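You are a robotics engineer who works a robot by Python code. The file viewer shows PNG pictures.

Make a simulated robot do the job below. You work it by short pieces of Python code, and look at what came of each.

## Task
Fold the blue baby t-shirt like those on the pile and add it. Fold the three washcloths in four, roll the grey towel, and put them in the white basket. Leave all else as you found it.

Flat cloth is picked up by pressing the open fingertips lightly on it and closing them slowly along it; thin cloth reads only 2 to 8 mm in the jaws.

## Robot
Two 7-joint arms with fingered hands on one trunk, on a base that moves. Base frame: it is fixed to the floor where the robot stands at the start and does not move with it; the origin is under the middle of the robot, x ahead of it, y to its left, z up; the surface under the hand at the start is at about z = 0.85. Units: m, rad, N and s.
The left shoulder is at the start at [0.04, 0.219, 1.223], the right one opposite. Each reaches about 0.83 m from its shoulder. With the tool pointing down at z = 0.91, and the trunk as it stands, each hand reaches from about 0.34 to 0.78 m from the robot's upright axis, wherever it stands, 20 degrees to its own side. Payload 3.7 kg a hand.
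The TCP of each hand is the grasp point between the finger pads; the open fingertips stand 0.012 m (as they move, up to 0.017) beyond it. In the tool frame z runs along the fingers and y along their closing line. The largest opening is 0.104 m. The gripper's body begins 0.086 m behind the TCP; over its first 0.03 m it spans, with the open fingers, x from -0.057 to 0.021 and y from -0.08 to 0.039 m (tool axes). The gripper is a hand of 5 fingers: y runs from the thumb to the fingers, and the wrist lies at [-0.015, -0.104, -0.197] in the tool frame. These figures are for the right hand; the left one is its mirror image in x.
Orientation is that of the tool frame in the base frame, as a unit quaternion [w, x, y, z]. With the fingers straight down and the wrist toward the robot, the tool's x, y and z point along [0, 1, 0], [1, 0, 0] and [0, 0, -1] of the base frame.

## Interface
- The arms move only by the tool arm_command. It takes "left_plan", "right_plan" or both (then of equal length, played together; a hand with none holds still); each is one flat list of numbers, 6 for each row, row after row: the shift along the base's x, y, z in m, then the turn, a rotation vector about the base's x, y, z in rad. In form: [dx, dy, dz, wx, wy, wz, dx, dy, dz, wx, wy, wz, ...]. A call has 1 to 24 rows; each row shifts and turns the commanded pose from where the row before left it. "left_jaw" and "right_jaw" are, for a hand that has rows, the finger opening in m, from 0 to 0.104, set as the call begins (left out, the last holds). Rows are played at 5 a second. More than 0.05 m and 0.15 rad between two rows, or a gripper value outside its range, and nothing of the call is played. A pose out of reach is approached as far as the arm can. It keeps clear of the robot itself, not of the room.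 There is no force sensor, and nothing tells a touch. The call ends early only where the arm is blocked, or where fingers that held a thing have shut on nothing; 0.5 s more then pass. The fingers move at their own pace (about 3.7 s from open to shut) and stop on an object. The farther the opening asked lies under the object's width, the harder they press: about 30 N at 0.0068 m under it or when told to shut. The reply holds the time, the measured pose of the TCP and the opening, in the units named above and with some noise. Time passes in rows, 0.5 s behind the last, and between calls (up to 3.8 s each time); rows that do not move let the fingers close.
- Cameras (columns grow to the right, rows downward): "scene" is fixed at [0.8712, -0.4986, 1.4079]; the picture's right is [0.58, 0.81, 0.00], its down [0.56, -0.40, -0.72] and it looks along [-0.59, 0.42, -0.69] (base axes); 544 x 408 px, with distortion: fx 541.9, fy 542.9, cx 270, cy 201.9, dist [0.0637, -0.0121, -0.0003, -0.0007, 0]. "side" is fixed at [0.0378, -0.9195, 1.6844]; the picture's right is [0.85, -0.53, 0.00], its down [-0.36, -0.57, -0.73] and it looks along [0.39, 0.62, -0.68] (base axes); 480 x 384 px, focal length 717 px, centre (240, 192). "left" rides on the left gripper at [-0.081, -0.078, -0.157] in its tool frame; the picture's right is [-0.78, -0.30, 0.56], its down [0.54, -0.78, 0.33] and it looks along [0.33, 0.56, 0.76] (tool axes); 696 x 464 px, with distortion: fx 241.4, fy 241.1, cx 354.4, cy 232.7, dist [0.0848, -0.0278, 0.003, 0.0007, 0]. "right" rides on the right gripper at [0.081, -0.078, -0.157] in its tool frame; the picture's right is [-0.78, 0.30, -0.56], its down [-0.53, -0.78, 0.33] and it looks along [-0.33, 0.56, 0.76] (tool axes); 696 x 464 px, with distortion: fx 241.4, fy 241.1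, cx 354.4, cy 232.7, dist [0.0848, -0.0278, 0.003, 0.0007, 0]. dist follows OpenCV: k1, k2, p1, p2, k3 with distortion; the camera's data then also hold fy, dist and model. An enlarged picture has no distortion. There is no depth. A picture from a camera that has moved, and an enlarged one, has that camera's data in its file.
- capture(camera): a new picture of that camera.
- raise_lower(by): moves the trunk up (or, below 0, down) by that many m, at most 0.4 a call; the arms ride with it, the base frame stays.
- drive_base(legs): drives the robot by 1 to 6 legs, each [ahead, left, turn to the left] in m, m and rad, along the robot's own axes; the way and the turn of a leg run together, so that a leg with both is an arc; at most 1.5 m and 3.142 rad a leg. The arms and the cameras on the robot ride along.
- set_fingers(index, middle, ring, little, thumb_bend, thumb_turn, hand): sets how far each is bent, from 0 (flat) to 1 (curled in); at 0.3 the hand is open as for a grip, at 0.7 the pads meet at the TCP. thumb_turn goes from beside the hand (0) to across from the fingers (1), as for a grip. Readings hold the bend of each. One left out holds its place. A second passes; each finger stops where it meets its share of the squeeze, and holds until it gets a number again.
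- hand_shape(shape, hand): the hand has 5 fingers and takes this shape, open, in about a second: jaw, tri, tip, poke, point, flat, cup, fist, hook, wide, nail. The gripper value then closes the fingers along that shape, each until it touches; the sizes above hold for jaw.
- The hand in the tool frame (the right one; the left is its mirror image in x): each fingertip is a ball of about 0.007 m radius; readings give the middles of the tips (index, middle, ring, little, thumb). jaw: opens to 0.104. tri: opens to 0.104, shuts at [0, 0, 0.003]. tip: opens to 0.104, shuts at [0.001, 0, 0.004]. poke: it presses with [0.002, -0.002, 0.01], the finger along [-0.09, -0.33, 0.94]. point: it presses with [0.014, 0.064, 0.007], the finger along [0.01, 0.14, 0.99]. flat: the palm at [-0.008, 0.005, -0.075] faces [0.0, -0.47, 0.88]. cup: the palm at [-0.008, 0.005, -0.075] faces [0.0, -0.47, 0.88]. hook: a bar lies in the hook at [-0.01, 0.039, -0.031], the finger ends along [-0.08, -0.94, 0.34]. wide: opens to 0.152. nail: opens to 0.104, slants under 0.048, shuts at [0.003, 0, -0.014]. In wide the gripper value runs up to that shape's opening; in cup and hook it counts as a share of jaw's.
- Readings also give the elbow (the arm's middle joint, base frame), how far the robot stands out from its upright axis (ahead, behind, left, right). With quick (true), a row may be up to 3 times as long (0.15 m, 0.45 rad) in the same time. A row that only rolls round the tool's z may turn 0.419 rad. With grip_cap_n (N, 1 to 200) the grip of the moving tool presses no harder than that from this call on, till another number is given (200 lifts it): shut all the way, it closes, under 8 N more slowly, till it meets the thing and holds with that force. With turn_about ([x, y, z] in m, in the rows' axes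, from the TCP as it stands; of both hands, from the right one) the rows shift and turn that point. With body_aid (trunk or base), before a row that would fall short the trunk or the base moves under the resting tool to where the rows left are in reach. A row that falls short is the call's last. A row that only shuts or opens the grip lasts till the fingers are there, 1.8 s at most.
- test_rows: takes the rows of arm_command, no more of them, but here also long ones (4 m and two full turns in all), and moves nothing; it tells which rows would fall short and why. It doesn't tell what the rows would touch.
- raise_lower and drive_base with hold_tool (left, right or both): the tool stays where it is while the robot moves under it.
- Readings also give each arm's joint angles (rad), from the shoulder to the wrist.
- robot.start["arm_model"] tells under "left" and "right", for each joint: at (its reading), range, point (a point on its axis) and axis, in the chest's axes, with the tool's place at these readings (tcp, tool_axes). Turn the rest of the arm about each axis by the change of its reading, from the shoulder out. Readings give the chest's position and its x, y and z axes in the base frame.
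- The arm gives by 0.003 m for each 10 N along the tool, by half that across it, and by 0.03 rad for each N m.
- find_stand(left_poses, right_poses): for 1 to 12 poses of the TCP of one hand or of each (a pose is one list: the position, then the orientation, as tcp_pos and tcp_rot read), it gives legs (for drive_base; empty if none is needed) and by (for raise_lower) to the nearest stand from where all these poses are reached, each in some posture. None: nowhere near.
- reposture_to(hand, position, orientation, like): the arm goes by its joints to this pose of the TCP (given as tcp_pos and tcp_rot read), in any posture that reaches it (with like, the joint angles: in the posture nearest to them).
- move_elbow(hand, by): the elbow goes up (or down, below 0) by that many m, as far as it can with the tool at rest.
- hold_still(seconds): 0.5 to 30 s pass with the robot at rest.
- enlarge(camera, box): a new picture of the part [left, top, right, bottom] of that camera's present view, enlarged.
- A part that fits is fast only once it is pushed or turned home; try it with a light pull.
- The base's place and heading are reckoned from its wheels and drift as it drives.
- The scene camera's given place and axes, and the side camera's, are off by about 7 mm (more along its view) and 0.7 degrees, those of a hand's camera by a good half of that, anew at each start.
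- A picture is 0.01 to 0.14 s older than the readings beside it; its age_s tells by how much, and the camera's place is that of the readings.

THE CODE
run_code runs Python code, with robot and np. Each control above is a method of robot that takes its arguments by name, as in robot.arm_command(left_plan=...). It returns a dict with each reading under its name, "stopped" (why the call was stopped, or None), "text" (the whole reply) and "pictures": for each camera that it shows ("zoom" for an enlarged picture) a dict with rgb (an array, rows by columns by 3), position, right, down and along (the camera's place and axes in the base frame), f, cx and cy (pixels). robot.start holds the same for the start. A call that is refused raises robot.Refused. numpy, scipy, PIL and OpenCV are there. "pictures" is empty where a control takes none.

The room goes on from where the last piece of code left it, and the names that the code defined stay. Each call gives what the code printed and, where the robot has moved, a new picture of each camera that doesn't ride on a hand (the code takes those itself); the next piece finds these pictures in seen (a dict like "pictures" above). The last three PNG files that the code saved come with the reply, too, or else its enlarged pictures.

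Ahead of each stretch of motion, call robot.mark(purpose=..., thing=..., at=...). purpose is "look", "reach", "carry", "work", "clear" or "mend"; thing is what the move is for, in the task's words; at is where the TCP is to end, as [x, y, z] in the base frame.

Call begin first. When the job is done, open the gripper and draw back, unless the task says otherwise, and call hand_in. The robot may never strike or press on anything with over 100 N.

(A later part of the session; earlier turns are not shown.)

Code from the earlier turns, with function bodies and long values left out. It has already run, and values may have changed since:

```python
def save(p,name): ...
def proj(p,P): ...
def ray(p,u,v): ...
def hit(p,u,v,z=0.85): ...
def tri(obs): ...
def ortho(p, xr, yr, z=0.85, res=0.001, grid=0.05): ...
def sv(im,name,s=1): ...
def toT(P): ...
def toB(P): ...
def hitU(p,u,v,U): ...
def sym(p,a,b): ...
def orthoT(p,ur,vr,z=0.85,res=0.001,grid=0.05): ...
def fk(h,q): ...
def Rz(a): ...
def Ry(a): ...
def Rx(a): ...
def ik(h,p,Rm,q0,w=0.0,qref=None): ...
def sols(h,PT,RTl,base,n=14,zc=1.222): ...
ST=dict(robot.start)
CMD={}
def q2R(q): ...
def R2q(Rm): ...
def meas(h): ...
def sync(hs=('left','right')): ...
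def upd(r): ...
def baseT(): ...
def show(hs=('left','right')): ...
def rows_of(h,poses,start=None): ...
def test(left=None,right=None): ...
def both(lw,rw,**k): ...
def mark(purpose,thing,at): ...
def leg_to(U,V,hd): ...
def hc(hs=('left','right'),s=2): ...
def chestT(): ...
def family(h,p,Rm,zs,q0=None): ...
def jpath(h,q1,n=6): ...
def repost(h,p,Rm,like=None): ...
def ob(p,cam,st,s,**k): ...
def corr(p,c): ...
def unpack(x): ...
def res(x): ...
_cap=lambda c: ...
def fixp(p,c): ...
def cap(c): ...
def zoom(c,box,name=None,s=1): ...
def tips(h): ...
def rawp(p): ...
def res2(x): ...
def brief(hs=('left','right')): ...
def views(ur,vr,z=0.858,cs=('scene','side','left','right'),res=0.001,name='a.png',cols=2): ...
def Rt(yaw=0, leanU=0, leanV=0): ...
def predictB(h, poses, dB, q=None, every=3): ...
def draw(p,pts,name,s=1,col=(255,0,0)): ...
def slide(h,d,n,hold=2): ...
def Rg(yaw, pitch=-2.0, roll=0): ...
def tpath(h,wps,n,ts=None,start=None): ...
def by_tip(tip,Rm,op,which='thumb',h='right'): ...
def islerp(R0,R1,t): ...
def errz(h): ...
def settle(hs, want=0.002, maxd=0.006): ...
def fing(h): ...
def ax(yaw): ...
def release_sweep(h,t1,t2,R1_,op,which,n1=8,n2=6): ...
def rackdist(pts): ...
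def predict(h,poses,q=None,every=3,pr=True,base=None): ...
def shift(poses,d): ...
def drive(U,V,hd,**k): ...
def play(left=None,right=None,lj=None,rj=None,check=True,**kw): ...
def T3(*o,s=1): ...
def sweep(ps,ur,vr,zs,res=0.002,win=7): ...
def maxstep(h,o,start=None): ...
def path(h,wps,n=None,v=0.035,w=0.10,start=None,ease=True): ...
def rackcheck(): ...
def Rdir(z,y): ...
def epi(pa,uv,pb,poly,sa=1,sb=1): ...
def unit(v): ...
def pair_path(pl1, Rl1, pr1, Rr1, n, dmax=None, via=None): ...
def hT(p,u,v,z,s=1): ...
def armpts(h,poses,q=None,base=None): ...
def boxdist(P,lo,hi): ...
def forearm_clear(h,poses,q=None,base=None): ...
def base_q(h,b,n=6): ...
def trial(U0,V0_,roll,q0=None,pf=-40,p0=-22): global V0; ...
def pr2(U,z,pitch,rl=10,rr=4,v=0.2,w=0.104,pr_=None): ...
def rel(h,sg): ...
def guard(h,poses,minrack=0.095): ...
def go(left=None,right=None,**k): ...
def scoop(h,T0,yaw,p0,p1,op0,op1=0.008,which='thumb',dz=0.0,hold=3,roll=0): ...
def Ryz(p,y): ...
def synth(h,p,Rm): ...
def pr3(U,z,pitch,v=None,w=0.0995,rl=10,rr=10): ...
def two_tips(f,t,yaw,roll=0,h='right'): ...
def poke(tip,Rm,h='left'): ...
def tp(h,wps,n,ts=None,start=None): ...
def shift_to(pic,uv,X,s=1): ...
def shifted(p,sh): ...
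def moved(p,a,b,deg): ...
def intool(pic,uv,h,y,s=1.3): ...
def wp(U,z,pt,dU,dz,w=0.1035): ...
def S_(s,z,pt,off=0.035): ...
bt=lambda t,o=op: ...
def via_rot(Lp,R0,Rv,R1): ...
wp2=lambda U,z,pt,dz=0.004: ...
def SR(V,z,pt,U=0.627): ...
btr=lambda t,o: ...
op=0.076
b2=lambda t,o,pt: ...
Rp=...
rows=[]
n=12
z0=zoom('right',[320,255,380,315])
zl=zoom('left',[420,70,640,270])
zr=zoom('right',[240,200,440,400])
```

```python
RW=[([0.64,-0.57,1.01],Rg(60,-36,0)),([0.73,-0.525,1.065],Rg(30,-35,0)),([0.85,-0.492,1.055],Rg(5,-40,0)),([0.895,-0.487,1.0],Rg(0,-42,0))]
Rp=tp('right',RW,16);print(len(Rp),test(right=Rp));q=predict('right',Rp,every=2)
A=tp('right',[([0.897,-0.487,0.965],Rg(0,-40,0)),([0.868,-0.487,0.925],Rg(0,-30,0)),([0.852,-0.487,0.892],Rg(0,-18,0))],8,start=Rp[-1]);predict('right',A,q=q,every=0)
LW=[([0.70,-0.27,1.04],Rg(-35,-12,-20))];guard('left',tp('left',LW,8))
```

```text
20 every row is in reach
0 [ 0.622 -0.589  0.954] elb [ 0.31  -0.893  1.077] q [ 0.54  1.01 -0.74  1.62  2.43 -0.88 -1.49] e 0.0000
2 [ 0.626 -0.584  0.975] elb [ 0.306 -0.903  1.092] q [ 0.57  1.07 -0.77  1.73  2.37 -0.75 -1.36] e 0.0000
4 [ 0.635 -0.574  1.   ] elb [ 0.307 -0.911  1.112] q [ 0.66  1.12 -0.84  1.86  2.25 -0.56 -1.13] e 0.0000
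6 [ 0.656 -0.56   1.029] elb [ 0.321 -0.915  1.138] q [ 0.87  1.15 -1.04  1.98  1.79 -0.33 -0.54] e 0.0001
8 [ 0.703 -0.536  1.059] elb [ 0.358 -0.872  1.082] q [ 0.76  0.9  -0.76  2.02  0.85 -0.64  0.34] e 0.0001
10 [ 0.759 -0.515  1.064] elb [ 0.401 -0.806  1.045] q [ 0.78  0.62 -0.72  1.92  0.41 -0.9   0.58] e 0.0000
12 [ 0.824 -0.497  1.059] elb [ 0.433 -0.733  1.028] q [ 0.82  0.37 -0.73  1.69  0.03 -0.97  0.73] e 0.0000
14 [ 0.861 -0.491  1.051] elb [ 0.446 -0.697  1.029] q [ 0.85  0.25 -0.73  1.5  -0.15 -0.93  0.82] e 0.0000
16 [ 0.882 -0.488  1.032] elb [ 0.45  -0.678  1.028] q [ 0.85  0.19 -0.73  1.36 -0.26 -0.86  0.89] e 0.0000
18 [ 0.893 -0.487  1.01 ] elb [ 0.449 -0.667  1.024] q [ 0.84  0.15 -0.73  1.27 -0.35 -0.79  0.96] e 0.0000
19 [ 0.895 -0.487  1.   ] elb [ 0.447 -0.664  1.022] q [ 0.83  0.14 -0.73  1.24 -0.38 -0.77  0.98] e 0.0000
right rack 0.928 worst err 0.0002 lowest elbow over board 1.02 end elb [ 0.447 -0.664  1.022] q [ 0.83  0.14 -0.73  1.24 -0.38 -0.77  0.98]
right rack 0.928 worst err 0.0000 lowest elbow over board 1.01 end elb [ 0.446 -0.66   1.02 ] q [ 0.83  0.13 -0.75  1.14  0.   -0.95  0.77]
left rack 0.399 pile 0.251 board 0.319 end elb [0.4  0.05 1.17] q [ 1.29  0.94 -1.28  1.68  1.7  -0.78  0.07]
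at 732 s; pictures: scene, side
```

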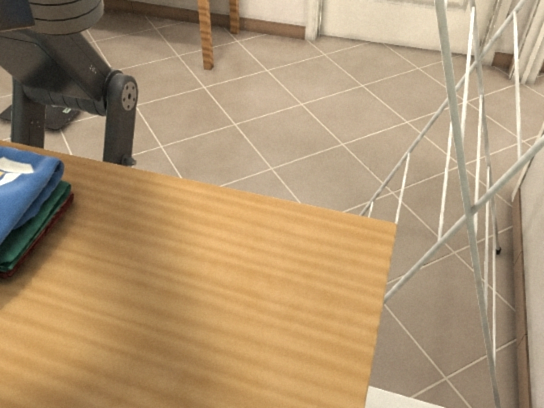

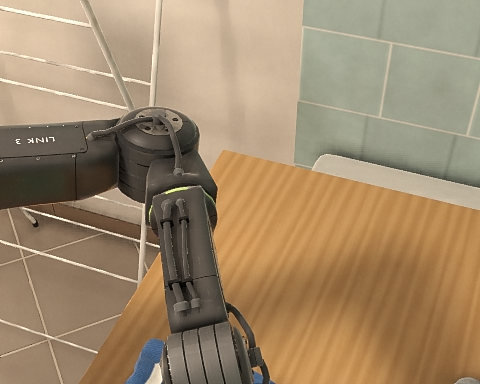

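```python
RW=[([0.645,-0.57,1.005],Rg(60,-31,0)),([0.73,-0.525,1.06],Rg(30,-28,0)),([0.845,-0.492,1.055],Rg(5,-38,0)),([0.89,-0.487,1.0],Rg(0,-42,0))]
Rp=tp('right',RW,16);Lp=tp('left',[([0.72,-0.27,1.03],Rg(-30,-14,-20))],8);Lp+=[Lp[-1]]*(len(Rp)-len(Lp))
go(left=Lp,right=Rp);brief()
l=cap('left');r=cap('right');sv(l['rgb'],'l.png',1.5);sv(r['rgb'],'r.png',1.5)
```

```text
left rack 0.404 pile 0.246 board 0.315 end elb [0.4  0.05 1.17] q [ 1.28  0.92 -1.3   1.66  1.6  -0.69  0.17]
right rack 0.928 pile 0.341 board 0.193 end elb [ 0.46 -0.69  1.04] q [ 0.89  0.22 -0.89  1.27 -0.34 -0.82  1.12]
left cmd [0.72, -0.27, 1.03] err [ 0.1 -0.3  0.7] rot [0.1 0.1 0.1] open 0.0588 tipz [1.0371, 1.0319, 1.0305, 1.0369, 1.0183] [0.47, 0.47, 0.47, 0.47, 0.48, 1.0]
right cmd [0.89, -0.487, 1.0] err [-0.2  1.3 -0.1] rot [0.  0.3 0.1] open 0.0 tipz [0.9992, 0.9977, 0.9992, 1.0344, 0.987] [0.71, 0.7, 0.71, 0.48, 0.62, 1.0]
at 737 s; pictures: scene, side, l.png, r.png
```

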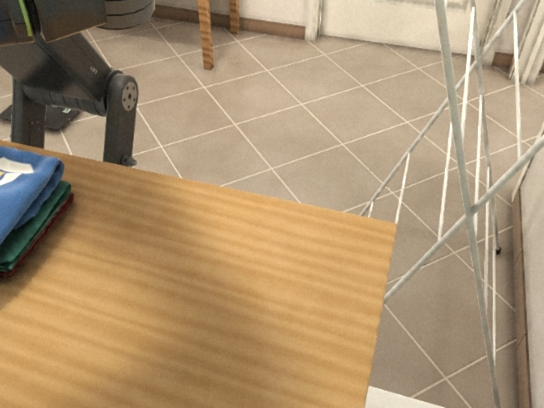

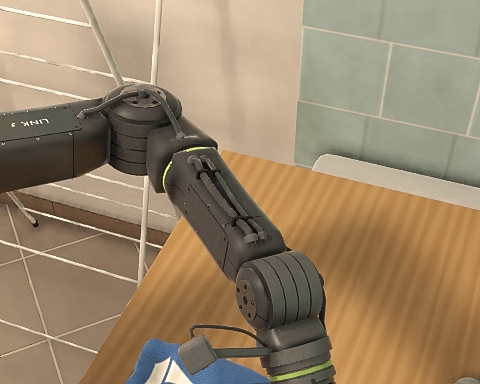

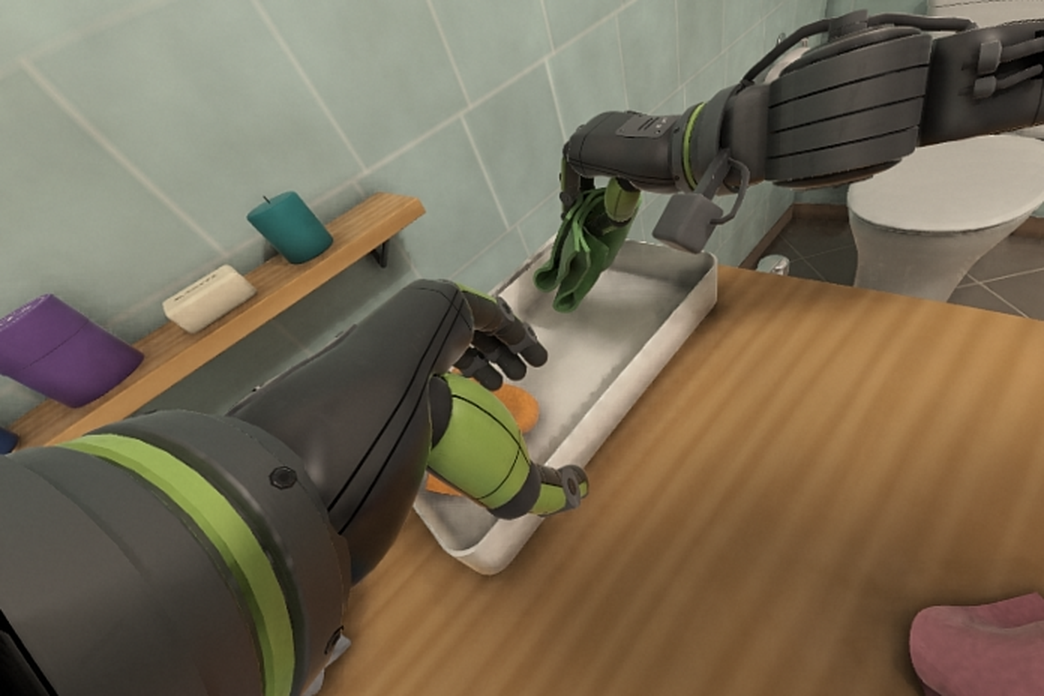

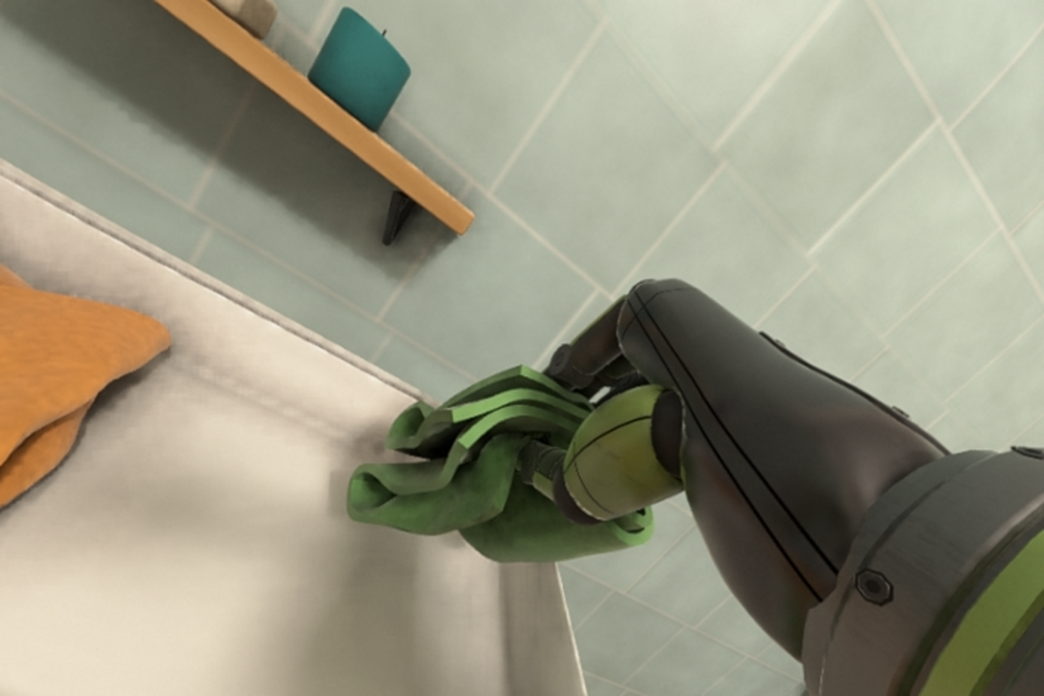

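```python
zl=zoom('left',[330,100,450,220],'zl.png',1.3);zr=zoom('right',[210,220,450,400],'zr.png',1.3)
print([(proj(zl,toB(x))*1.3).round() for x in tips('right')])
```

```text
[array([413., 233.]), array([443., 209.]), array([479., 181.]), array([440.,  58.]), array([474., 255.])]
at 737 s; pictures: zl.png, zr.png
```

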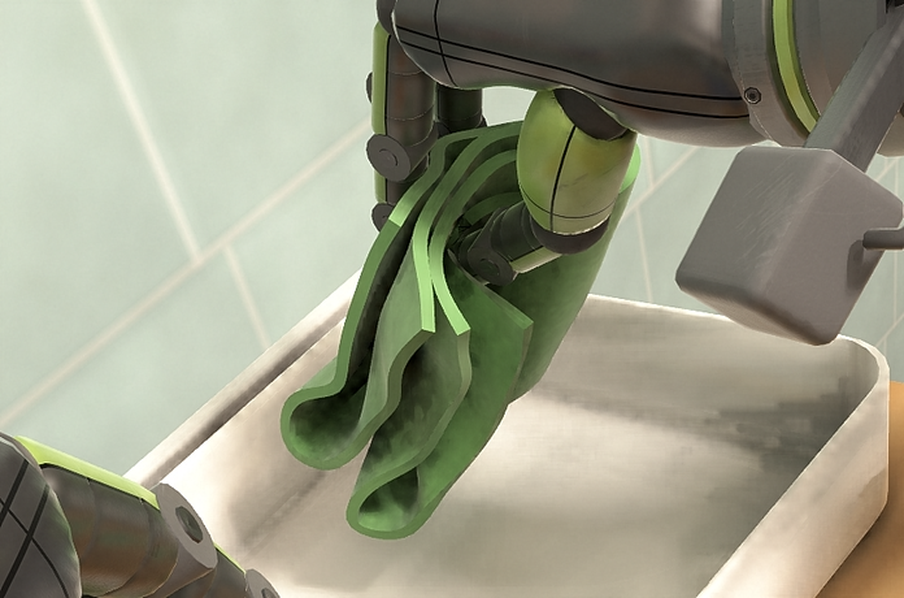

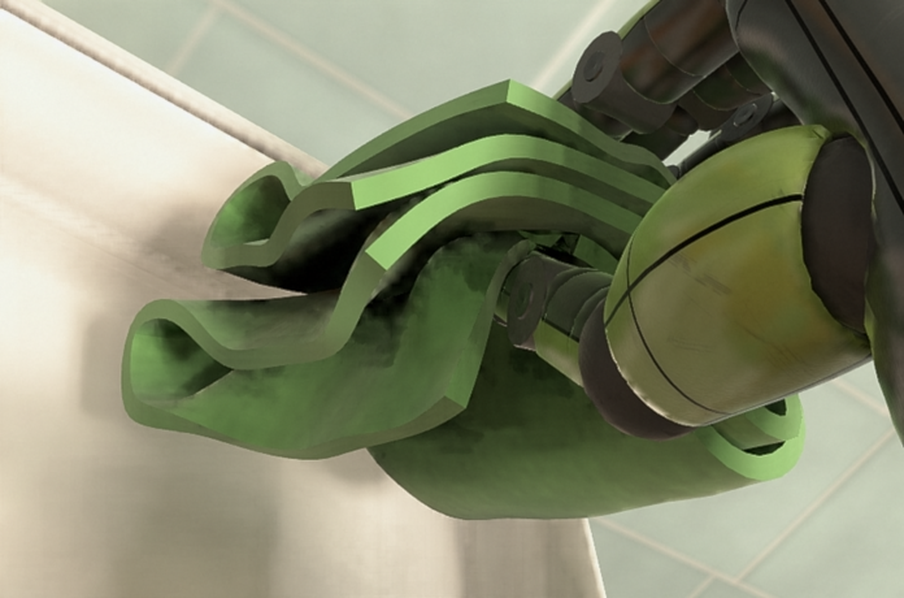

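```python
sh=shift_to(zl,(388,218),CMD['right'][0]+CMD['right'][1]@np.array([0.015,0.022,-0.018]),1.3)*0
T3((zl,385,535),(zr,135,410),s=1.3);T3((zl,320,465),(zr,210,255),s=1.3);T3((zl,530,323),(zr,462,400),s=1.3);T3((zl,390,222),(zr,510,90),s=1.3)
sv(np.hstack([orthoT(l,(0.72,1.02),(-0.64,-0.30),z=0.913),orthoT(r,(0.72,1.02),(-0.64,-0.30),z=0.915)]),'a.png',1.4)
```

```text
[ 0.912 -0.444  0.884] [0.0033, 0.0033]
[ 0.933 -0.439  0.919] [0.0008, 0.0008]
[ 0.851 -0.48   0.972] [0.0006, 0.0006]
[ 0.872 -0.455  1.023] [0.0019, 0.0019]
at 737 s; pictures: a.png
```

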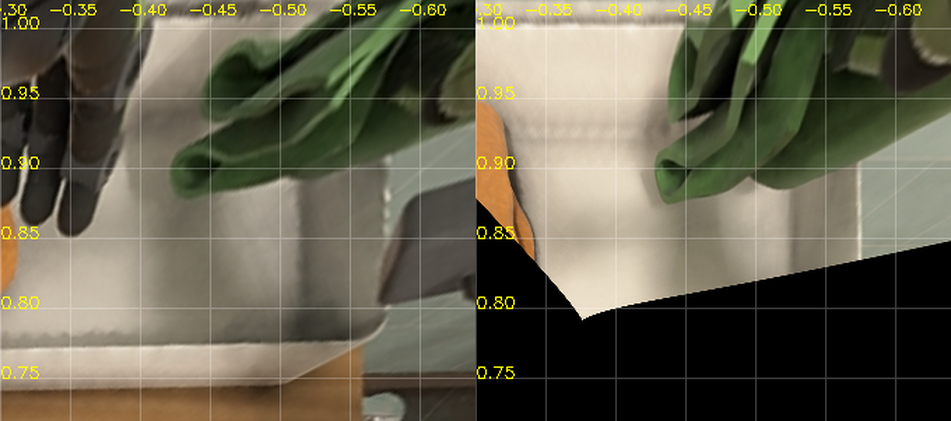

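```python
RW=[([0.92,-0.470,0.992],Rg(0,-43,0)),([0.922,-0.468,0.973],Rg(0,-43,0)),([0.897,-0.468,0.95],Rg(0,-38,0)),([0.872,-0.472,0.922],Rg(0,-29,0))]
go(right=tp('right',RW,9));brief(['right'])
zl=zoom('left',[320,130,470,270],'zl.png',1.3);zr=zoom('right',[190,200,470,420],'zr.png',1.3)
```

```text
right rack 0.926 pile 0.312 board 0.188 end elb [ 0.46 -0.68  1.05] q [ 0.94  0.21 -1.05  1.16 -0.11 -0.87  1.14]
right cmd [0.872, -0.472, 0.922] err [-0.  -1.1 -0.1] rot [ 0.2 -0.3  0.1] open 0.0 tipz [0.9189, 0.9185, 0.9208, 0.9513, 0.9112] [0.71, 0.7, 0.71, 0.48, 0.62, 1.0]
at 740 s; pictures: scene, side, zl.png, zr.png
```

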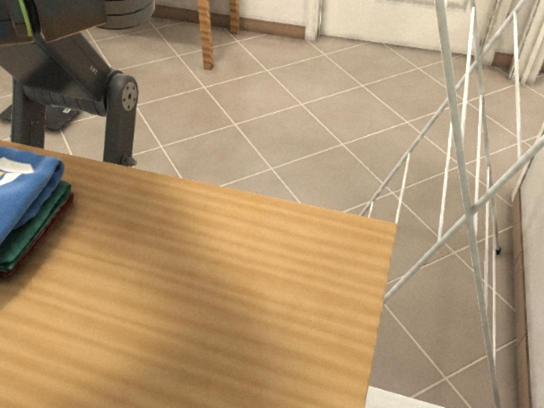

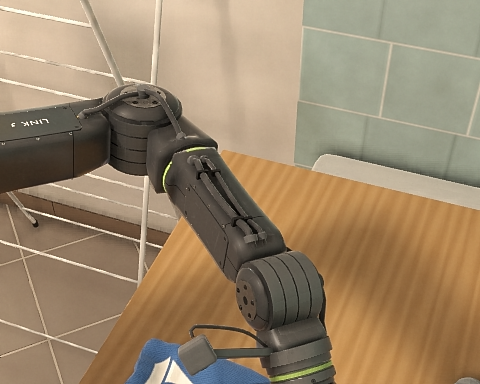

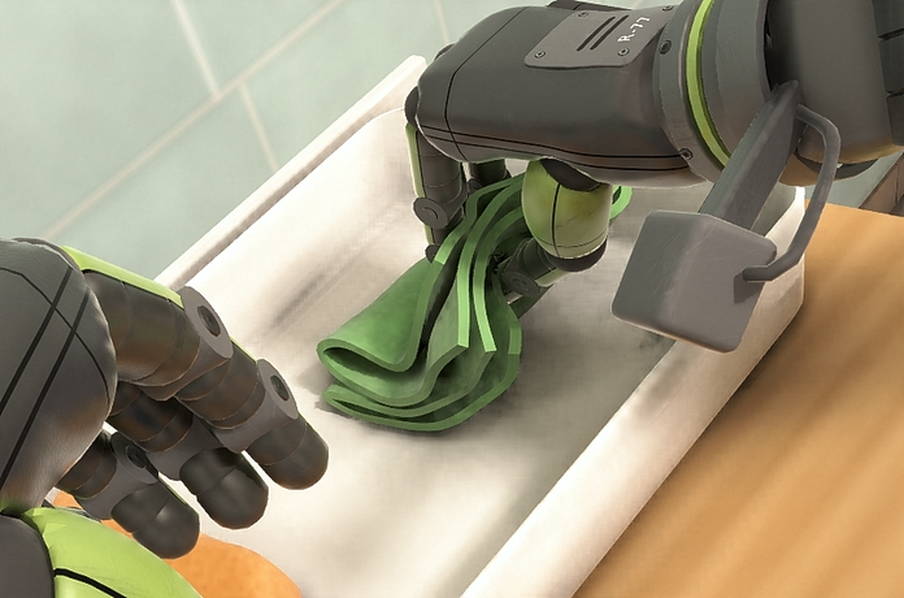

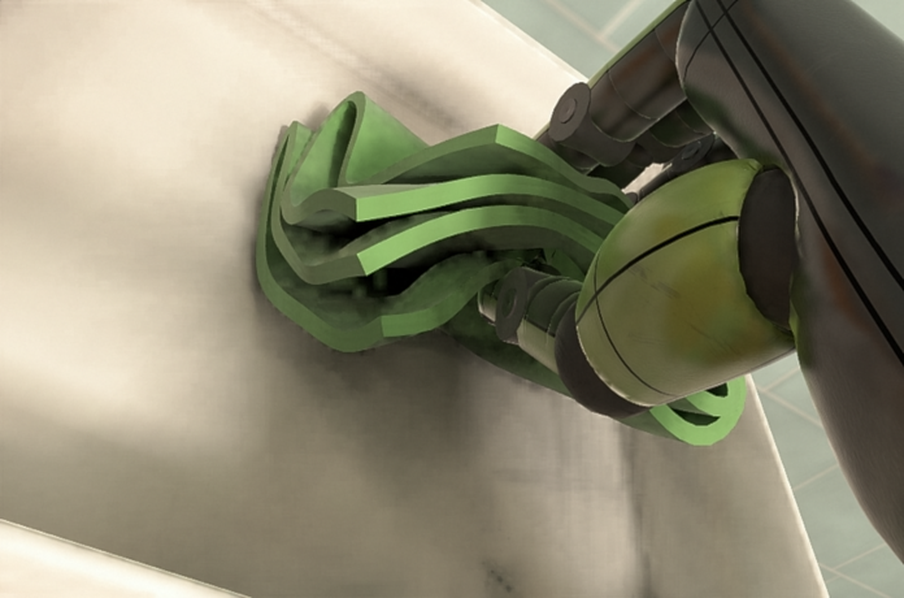

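```python
go(right=tp('right',[([0.858,-0.478,0.905],Rg(0,-23,0)),([0.852,-0.482,0.891],Rg(0,-19,0))],4));brief(['right'])
z1=zoom('left',[320,130,470,270])
p,Rm=CMD['right']
rows=[(p+np.array(d),Rg(0,pt,0)) for d,pt in [((0,0,0),-18),((0,0,0.001),-17),((0,0,0.002),-16),((-0.001,0,0.003),-15),((-0.004,0,0.005),-13),((-0.010,0,0.008),-11),((-0.016,0,0.014),-10),((-0.020,0,0.028),-10),((-0.022,0,0.05),-10)]]
mark('clear','green washcloth',rows[-1][0])
go(right=rows,rj=0.045);brief(['right'])
l=cap('left');r=cap('right');zl=zoom('left',[320,130,470,270]);sv(np.vstack([z1['rgb'],zl['rgb']]),'c.png',1.2);zr=zoom('right',[190,200,470,420],'zr.png',1.3)
sv(np.hstack([orthoT(l,(0.72,1.02),(-0.64,-0.30),z=0.875),orthoT(r,(0.72,1.02),(-0.64,-0.30),z=0.878)]),'a.png',1.4)
```

```text
right rack 0.926 pile 0.318 board 0.190 end elb [ 0.47 -0.69  1.05] q [ 0.96  0.23 -1.07  1.15  0.11 -0.93  1.02]
right cmd [0.852, -0.482, 0.891] err [-0.1 -0.8  1.1] rot [ 0.1 -0.3  0. ] open 0.0 tipz [0.8889, 0.8886, 0.8922, 0.9164, 0.8844] [0.71, 0.71, 0.71, 0.48, 0.62, 1.0]
right rack 0.926 pile 0.327 board 0.193 end elb [ 0.48 -0.69  1.08] q [ 1.05  0.26 -1.02  1.25  0.35 -1.18  0.87]
right cmd [0.83, -0.482, 0.941] err [-0.  -1.5  0.1] rot [ 0.   0.1 -0.2] open 0.0462 tipz [0.9413, 0.9428, 0.9463, 0.9593, 0.9328] [0.53, 0.52, 0.53, 0.53, 0.52, 1.0]
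at 744 s; pictures: scene, side, c.png, zr.png, a.png
```

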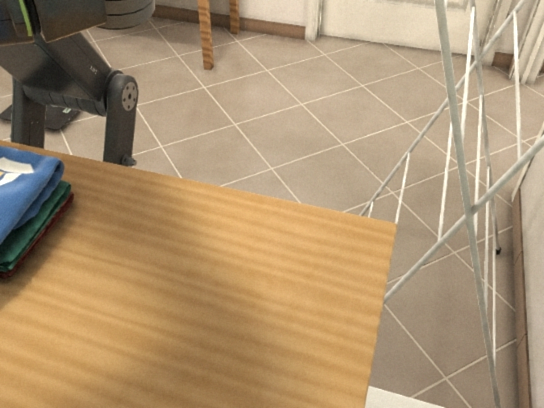

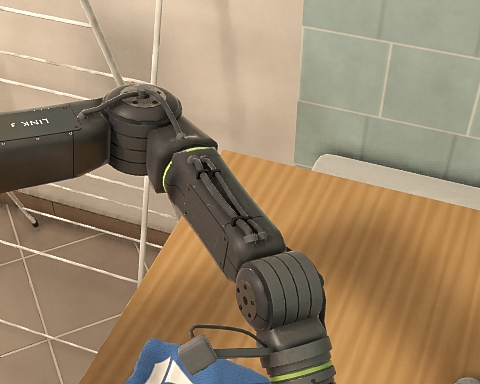

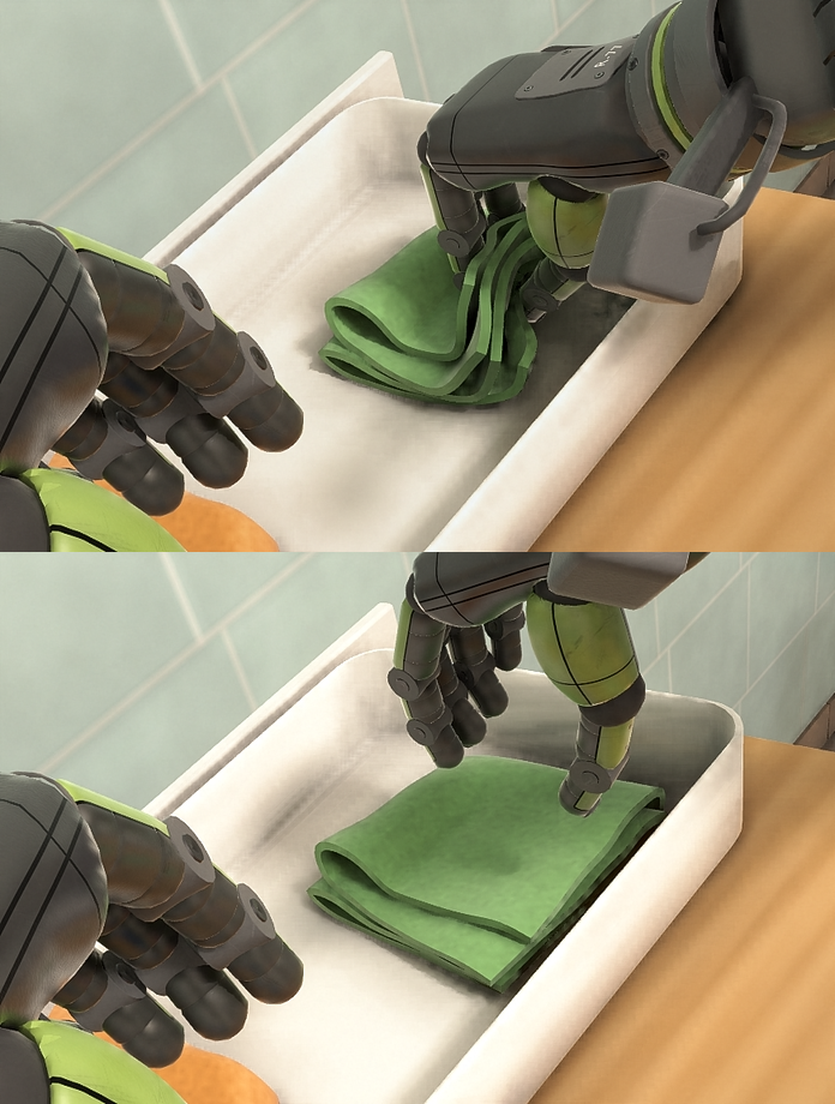

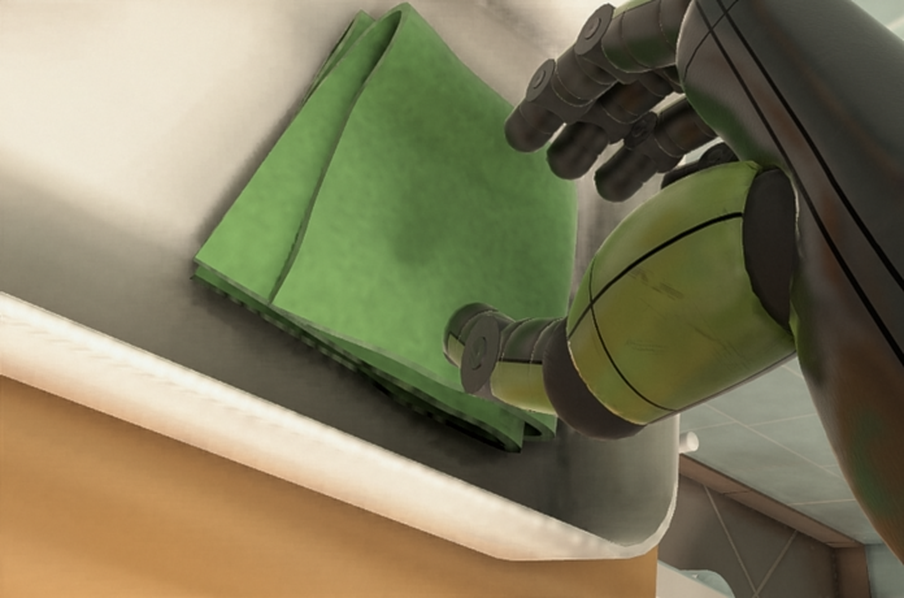

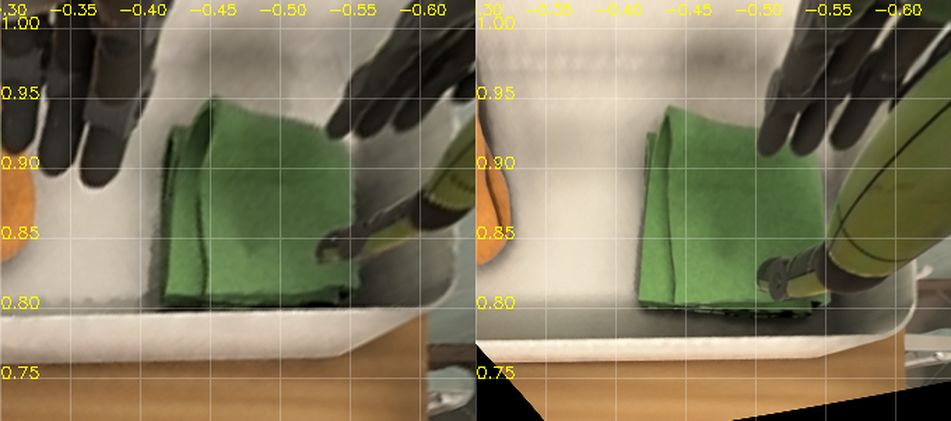

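```python
LW=[([0.76,-0.19,1.02],Rg(-12,-14,-10)),([0.80,-0.10,0.99],Rg(0,-12,-5))]
RW=[([0.80,-0.48,1.0],Rg(8,-14,0)),([0.74,-0.50,1.04],Rg(30,-20,10))]
Lp=tp('left',LW,9);Rp=tp('right',RW,len(Lp))
mark('reach','orange washcloth',[0.875,-0.19,0.89])
go(left=Lp,right=Rp,lj=0.034,rj=0.034);brief()
l=cap('left');r=cap('right');sv(l['rgb'],'l.png',1.5);sv(r['rgb'],'r.png',1.5)
sv(np.hstack([orthoT(l,(0.72,1.02),(-0.42,-0.10),z=0.875),orthoT(r,(0.72,1.02),(-0.42,-0.10),z=0.878)]),'a.png',1.6)
```

```text
left rack 0.385 pile 0.233 board 0.306 end elb [0.39 0.06 1.17] q [ 1.29  0.96 -1.36  1.49  0.96 -0.78  0.73]
right rack 0.926 pile 0.363 board 0.236 end elb [ 0.42 -0.82  1.09] q [ 0.96  0.68 -0.84  1.76  0.99 -0.93  0.36]
left cmd [0.8, -0.1, 0.99] err [-0.1 -0.8  0.2] rot [ 0.1 -0.2 -0.2] open 0.0336 tipz [0.9922, 0.9908, 0.9932, 1.004, 0.9824] [0.57, 0.57, 0.57, 0.57, 0.58, 1.0]
right cmd [0.74, -0.5, 1.04] err [ 0.2 -0.1  0.1] rot [ 0.2  0.  -0.2] open 0.0348 tipz [1.0449, 1.0425, 1.0431, 1.0543, 1.0289] [0.58, 0.57, 0.57, 0.57, 0.56, 1.0]
at 747 s; pictures: scene, side, l.png, r.png, a.png
```

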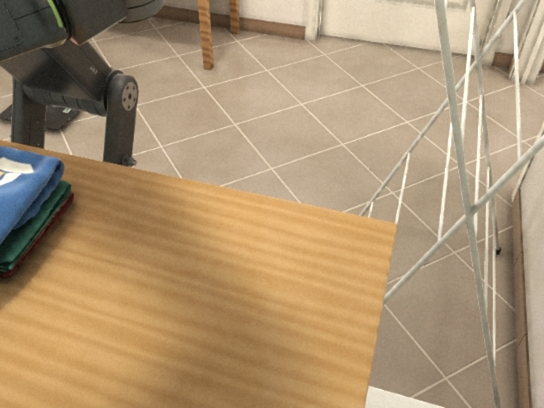

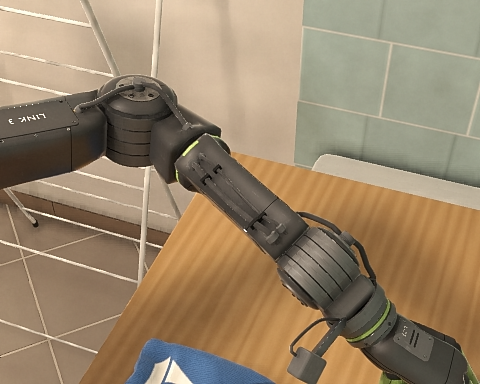

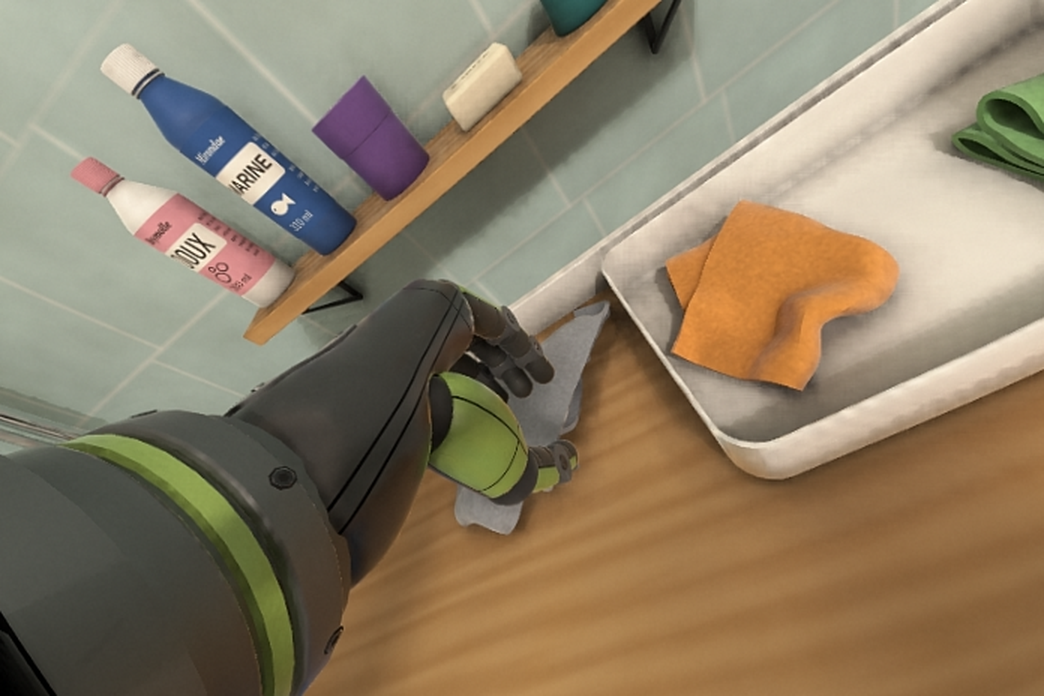

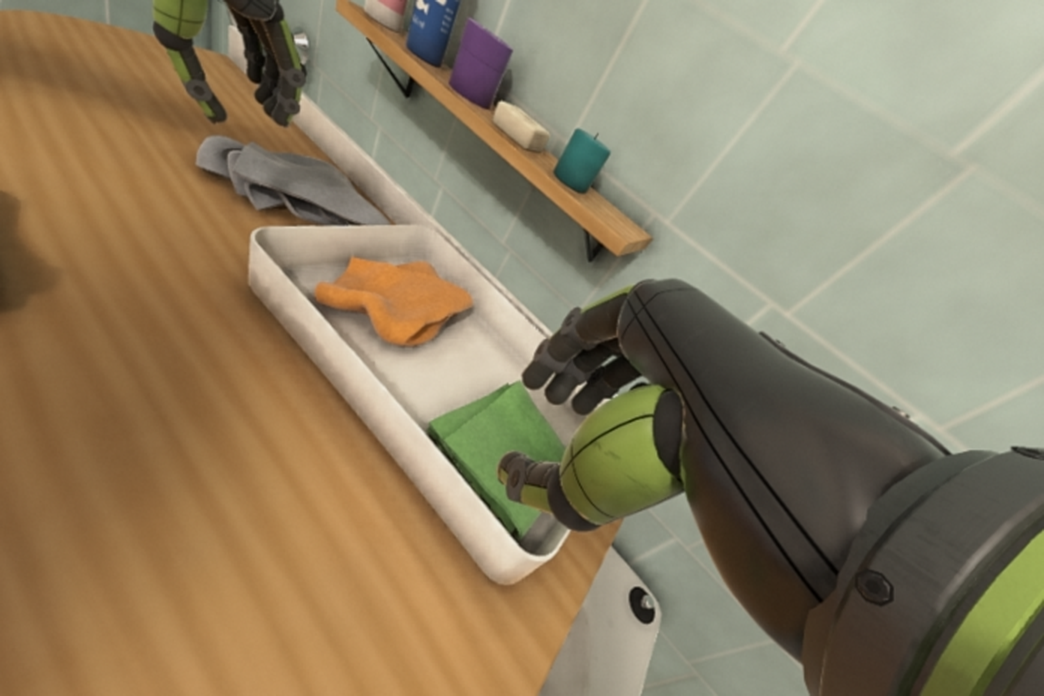

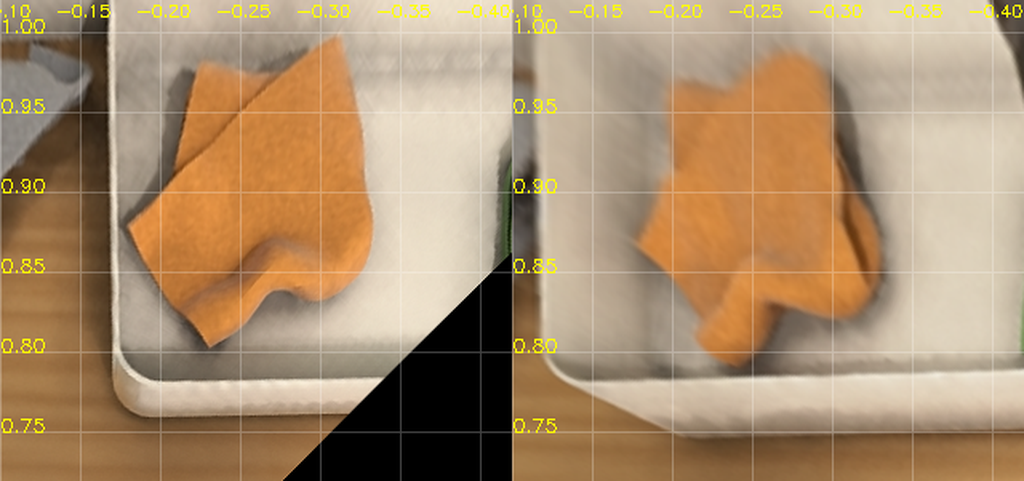

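```python
zl=zoom('left',[420,120,620,290],'zl.png',1.3);zr=zoom('right',[195,150,325,240],'zr.png',1.3)
print([(proj(r,toB(x))*1.5).round() for x in tips('left')])
```

```text
[array([290., 121.]), array([281., 113.]), array([272., 101.]), array([265.,  80.]), array([229., 116.])]
at 747 s; pictures: zl.png, zr.png
```

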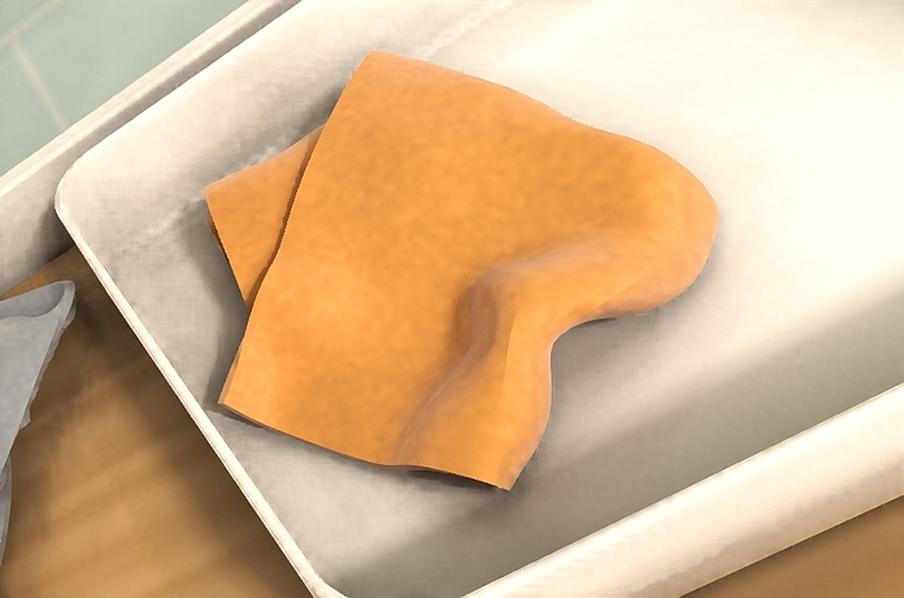

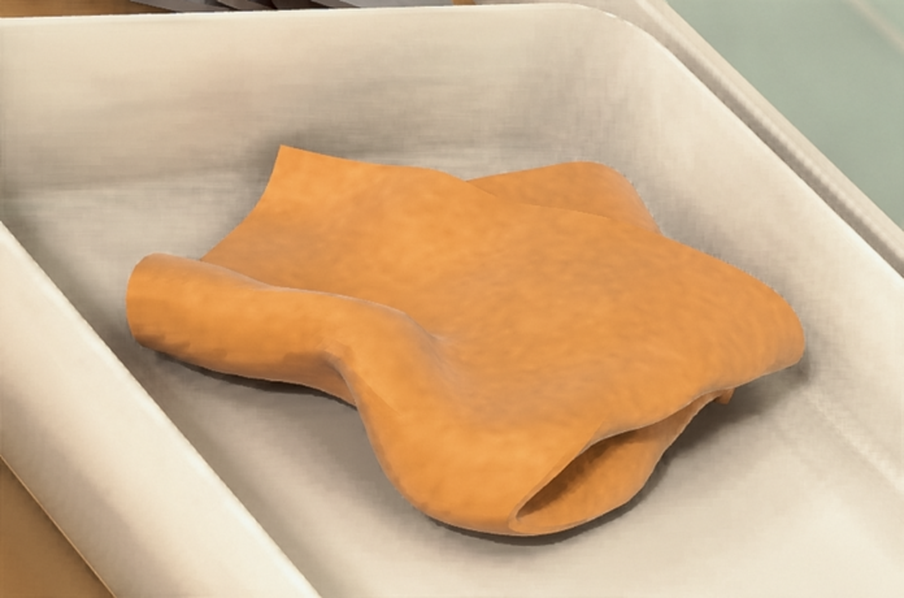

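```python
shr=0.5*shift_to(r,(283,117),tips('left')[0],1.5)+0.5*shift_to(r,(218,112),tips('left')[4],1.5);print(toT(shr))
zrs=shifted(zr,shr)
K=T3((zl,224,402),(zrs,281,146),s=1.3)
e1=[(281,146),(268,190),(245,220),(205,255),(160,253),(135,268)]
E1=[epi(zl,uv,zrs,e1,1.3,1.3) for uv in [(270,422),(320,442),(380,462)]]
e2=[(281,146),(340,160),(420,166),(465,180),(520,203),(600,218),(680,245),(770,285)]
E2=[epi(zl,uv,zrs,e2,1.3,1.3) for uv in [(238,355),(255,300),(282,240),(310,160),(365,60)]]
for uv in [(60,215),(150,355),(230,470),(310,590)]:print(hT(zl,*uv,0.913,1.3))
```

```text
[ 0.006 -0.003 -0.001]
[ 0.875 -0.181  0.876] [0.001, 0.001]
[ 0.865 -0.19   0.868] 0.0
[ 0.851 -0.2    0.865] 0.0
[ 0.832 -0.21   0.868] 0.0
[ 0.889 -0.194  0.879] 0.0001
[ 0.9   -0.209  0.888] 0.0
[ 0.917 -0.229  0.889] 0.0001
[ 0.937 -0.254  0.897] 0.0
[ 0.96  -0.291  0.903] 0.0005
[ 0.972 -0.168  0.913]
[ 0.881 -0.168  0.913]
[ 0.826 -0.169  0.913]
[ 0.784 -0.169  0.913]
at 747 s; pictures: none, as the robot has not moved
```

```python
e3=[(135,268),(160,255),(220,272),(280,288),(340,297),(400,315),(440,350)]
for uv in [(490,480),(505,400),(512,320),(540,275)]: epi(zl,uv,zrs,e3,1.3,1.3)
Ro=Rg(25,0,3);G=np.array([0.831,-0.251,0.877])
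Lp=tp('left',[([0.815,-0.19,0.975],Rg(14,-6,-1)),(G+[0,0,0.05],Ro),(G,Ro)],10);print(test(left=Lp));guard('left',Lp)
```

```text
[ 0.805 -0.227  0.882] 0.0011
[ 0.818 -0.242  0.891] 0.0
[ 0.838 -0.258  0.894] 0.0
[ 0.844 -0.271  0.899] 0.0
every row is in reach
left rack 0.410 pile 0.172 board 0.222 end elb [ 0.5  -0.13  1.13] q [ 1.27  0.27 -1.49  0.95  0.69 -1.2   1.28]
at 747 s; pictures: scene, side
```

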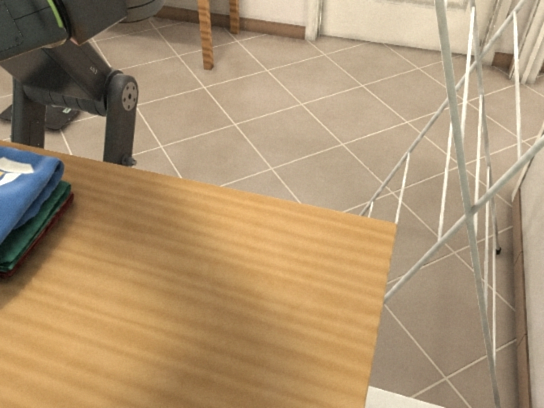

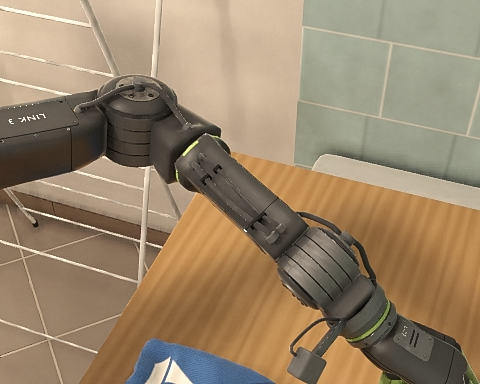

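```python
Ro=Rg(30,0,3);G=np.array([0.829,-0.251,0.880])
Lp=tp('left',[([0.815,-0.19,0.975],Rg(16,-6,-1)),(G+[0,0,0.045],Ro),(G,Ro)],10)
mark('mend','orange washcloth',G)
go(left=Lp,lj=0.04);brief(['left'])
z1=zoom('left',[290,200,470,360])
play(left=slide('left',[0,0,0],1,0),lj=0.0);brief(['left'])
z2=zoom('left',[290,200,470,360]);sv(np.vstack([z1['rgb'],z2['rgb']]),'c.png',1.2)
```

```text
left rack 0.410 pile 0.175 board 0.225 end elb [ 0.5  -0.13  1.13] q [ 1.27  0.25 -1.48  0.93  0.68 -1.26  1.35]
left cmd [0.829, -0.251, 0.88] err [-0.5  0.2  0.3] rot [0.4 0.  0.1] open 0.0405 tipz [0.8758, 0.8771, 0.8823, 0.8945, 0.8768] [0.55, 0.55, 0.55, 0.54, 0.54, 1.0]
left cmd [0.829, -0.251, 0.88] err [-0.6  0.   0.5] rot [0.4 0.  0.1] open 0.0 tipz [0.8751, 0.8757, 0.8818, 0.8954, 0.8758] [0.68, 0.7, 0.72, 0.72, 0.7, 1.0]
at 753 s; pictures: scene, side, c.png
```

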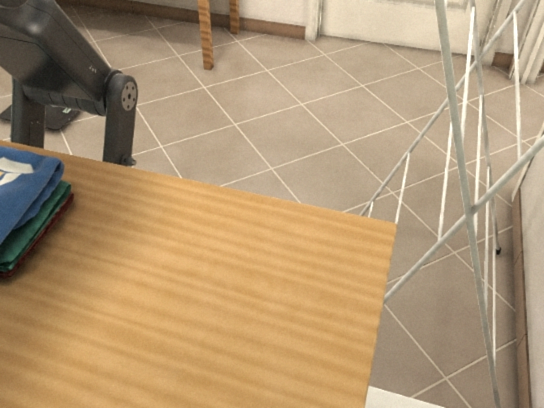

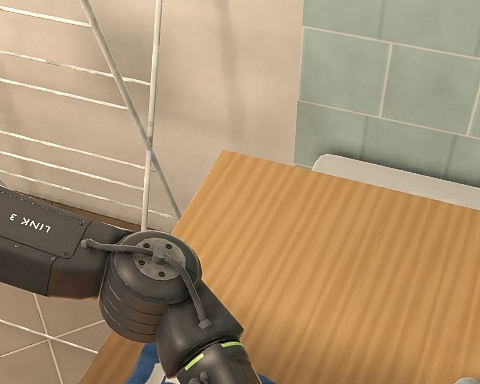

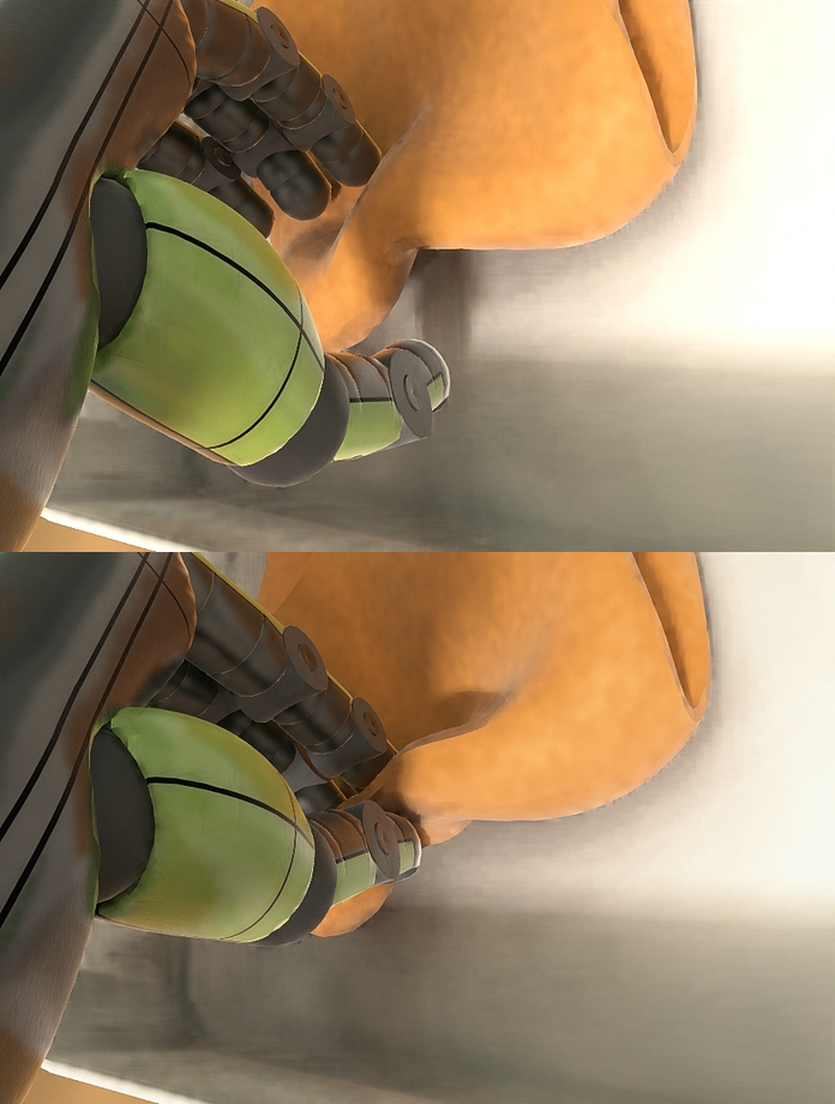

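```python
RRg=Rdir([0.05,0.92,-0.38],[1,0,0])
LW=[([0.835,-0.256,0.97],Rg(22,-4,0)),([0.825,-0.27,1.11],Rg(5,-14,-8)),([0.77,-0.32,1.20],Rg(-10,-14,-12)),([0.66,-0.42,1.18],Rg(-20,-4,-12))]
Lp=tp('left',LW,17,ts=[1,2.4,3.6,5])
Rp=tp('right',[([0.69,-0.59,1.04],Rg(20,-15,35)),([0.645,-0.64,1.03],RRg)],len(Lp));print(len(Lp),len(Rp));predict('right',Rp,every=4)
go(left=Lp,right=Rp,rj=0.036);brief()
l=cap('left');r=cap('right');sv(l['rgb'],'l.png',1.5);sv(r['rgb'],'r.png',1.5)
```

```text
17 17
0 [ 0.736 -0.508  1.04 ] elb [ 0.419 -0.827  1.092] q [ 0.96  0.71 -0.85  1.77  1.04 -0.92  0.36] e 0.0000
4 [ 0.714 -0.552  1.04 ] elb [ 0.384 -0.86   1.095] q [ 0.88  0.85 -0.76  1.78  1.3  -0.87  0.29] e 0.0000
8 [ 0.687 -0.595  1.04 ] elb [ 0.341 -0.888  1.094] q [ 0.72  0.98 -0.62  1.76  1.65 -0.82  0.19] e 0.0000
12 [ 0.662 -0.625  1.036] elb [ 0.292 -0.909  1.094] q [ 0.47  1.09 -0.48  1.78  1.92 -0.69  0.23] e 0.0000
16 [ 0.645 -0.64   1.03 ] elb [ 0.254 -0.92   1.097] q [ 0.23  1.16 -0.36  1.84  2.1  -0.52  0.3 ] e 0.0000
right rack 0.928 worst err 0.0000 lowest elbow over board 1.09 end elb [ 0.254 -0.92   1.097] q [ 0.23  1.16 -0.36  1.84  2.1  -0.52  0.3 ]
left rack 0.473 pile 0.186 board 0.240 end elb [ 0.49 -0.07  1.25] q [ 1.66  0.47 -1.22  1.79  1.24 -1.38  1.03]
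right rack 0.928 pile 0.505 board 0.303 end elb [ 0.25 -0.92  1.1 ] q [ 0.23  1.16 -0.36  1.84  2.1  -0.52  0.3 ]
left cmd [0.66, -0.42, 1.18] err [-0.2 -0.4  0.3] rot [-0.1 -0.  -0.1] open 0.0 tipz [1.1764, 1.1737, 1.1743, 1.1836, 1.1761] [0.67, 0.71, 0.72, 0.72, 0.7, 1.0]
right cmd [0.645, -0.64, 1.03] err [ 0.3 -1.4 -0.2] rot [ 0.3  0.4 -0.1] open 0.0363 tipz [1.0339, 1.0183, 1.0042, 0.9956, 1.0289] [0.57, 0.56, 0.56, 0.57, 0.56, 1.0]
at 757 s; pictures: scene, side, l.png, r.png
```

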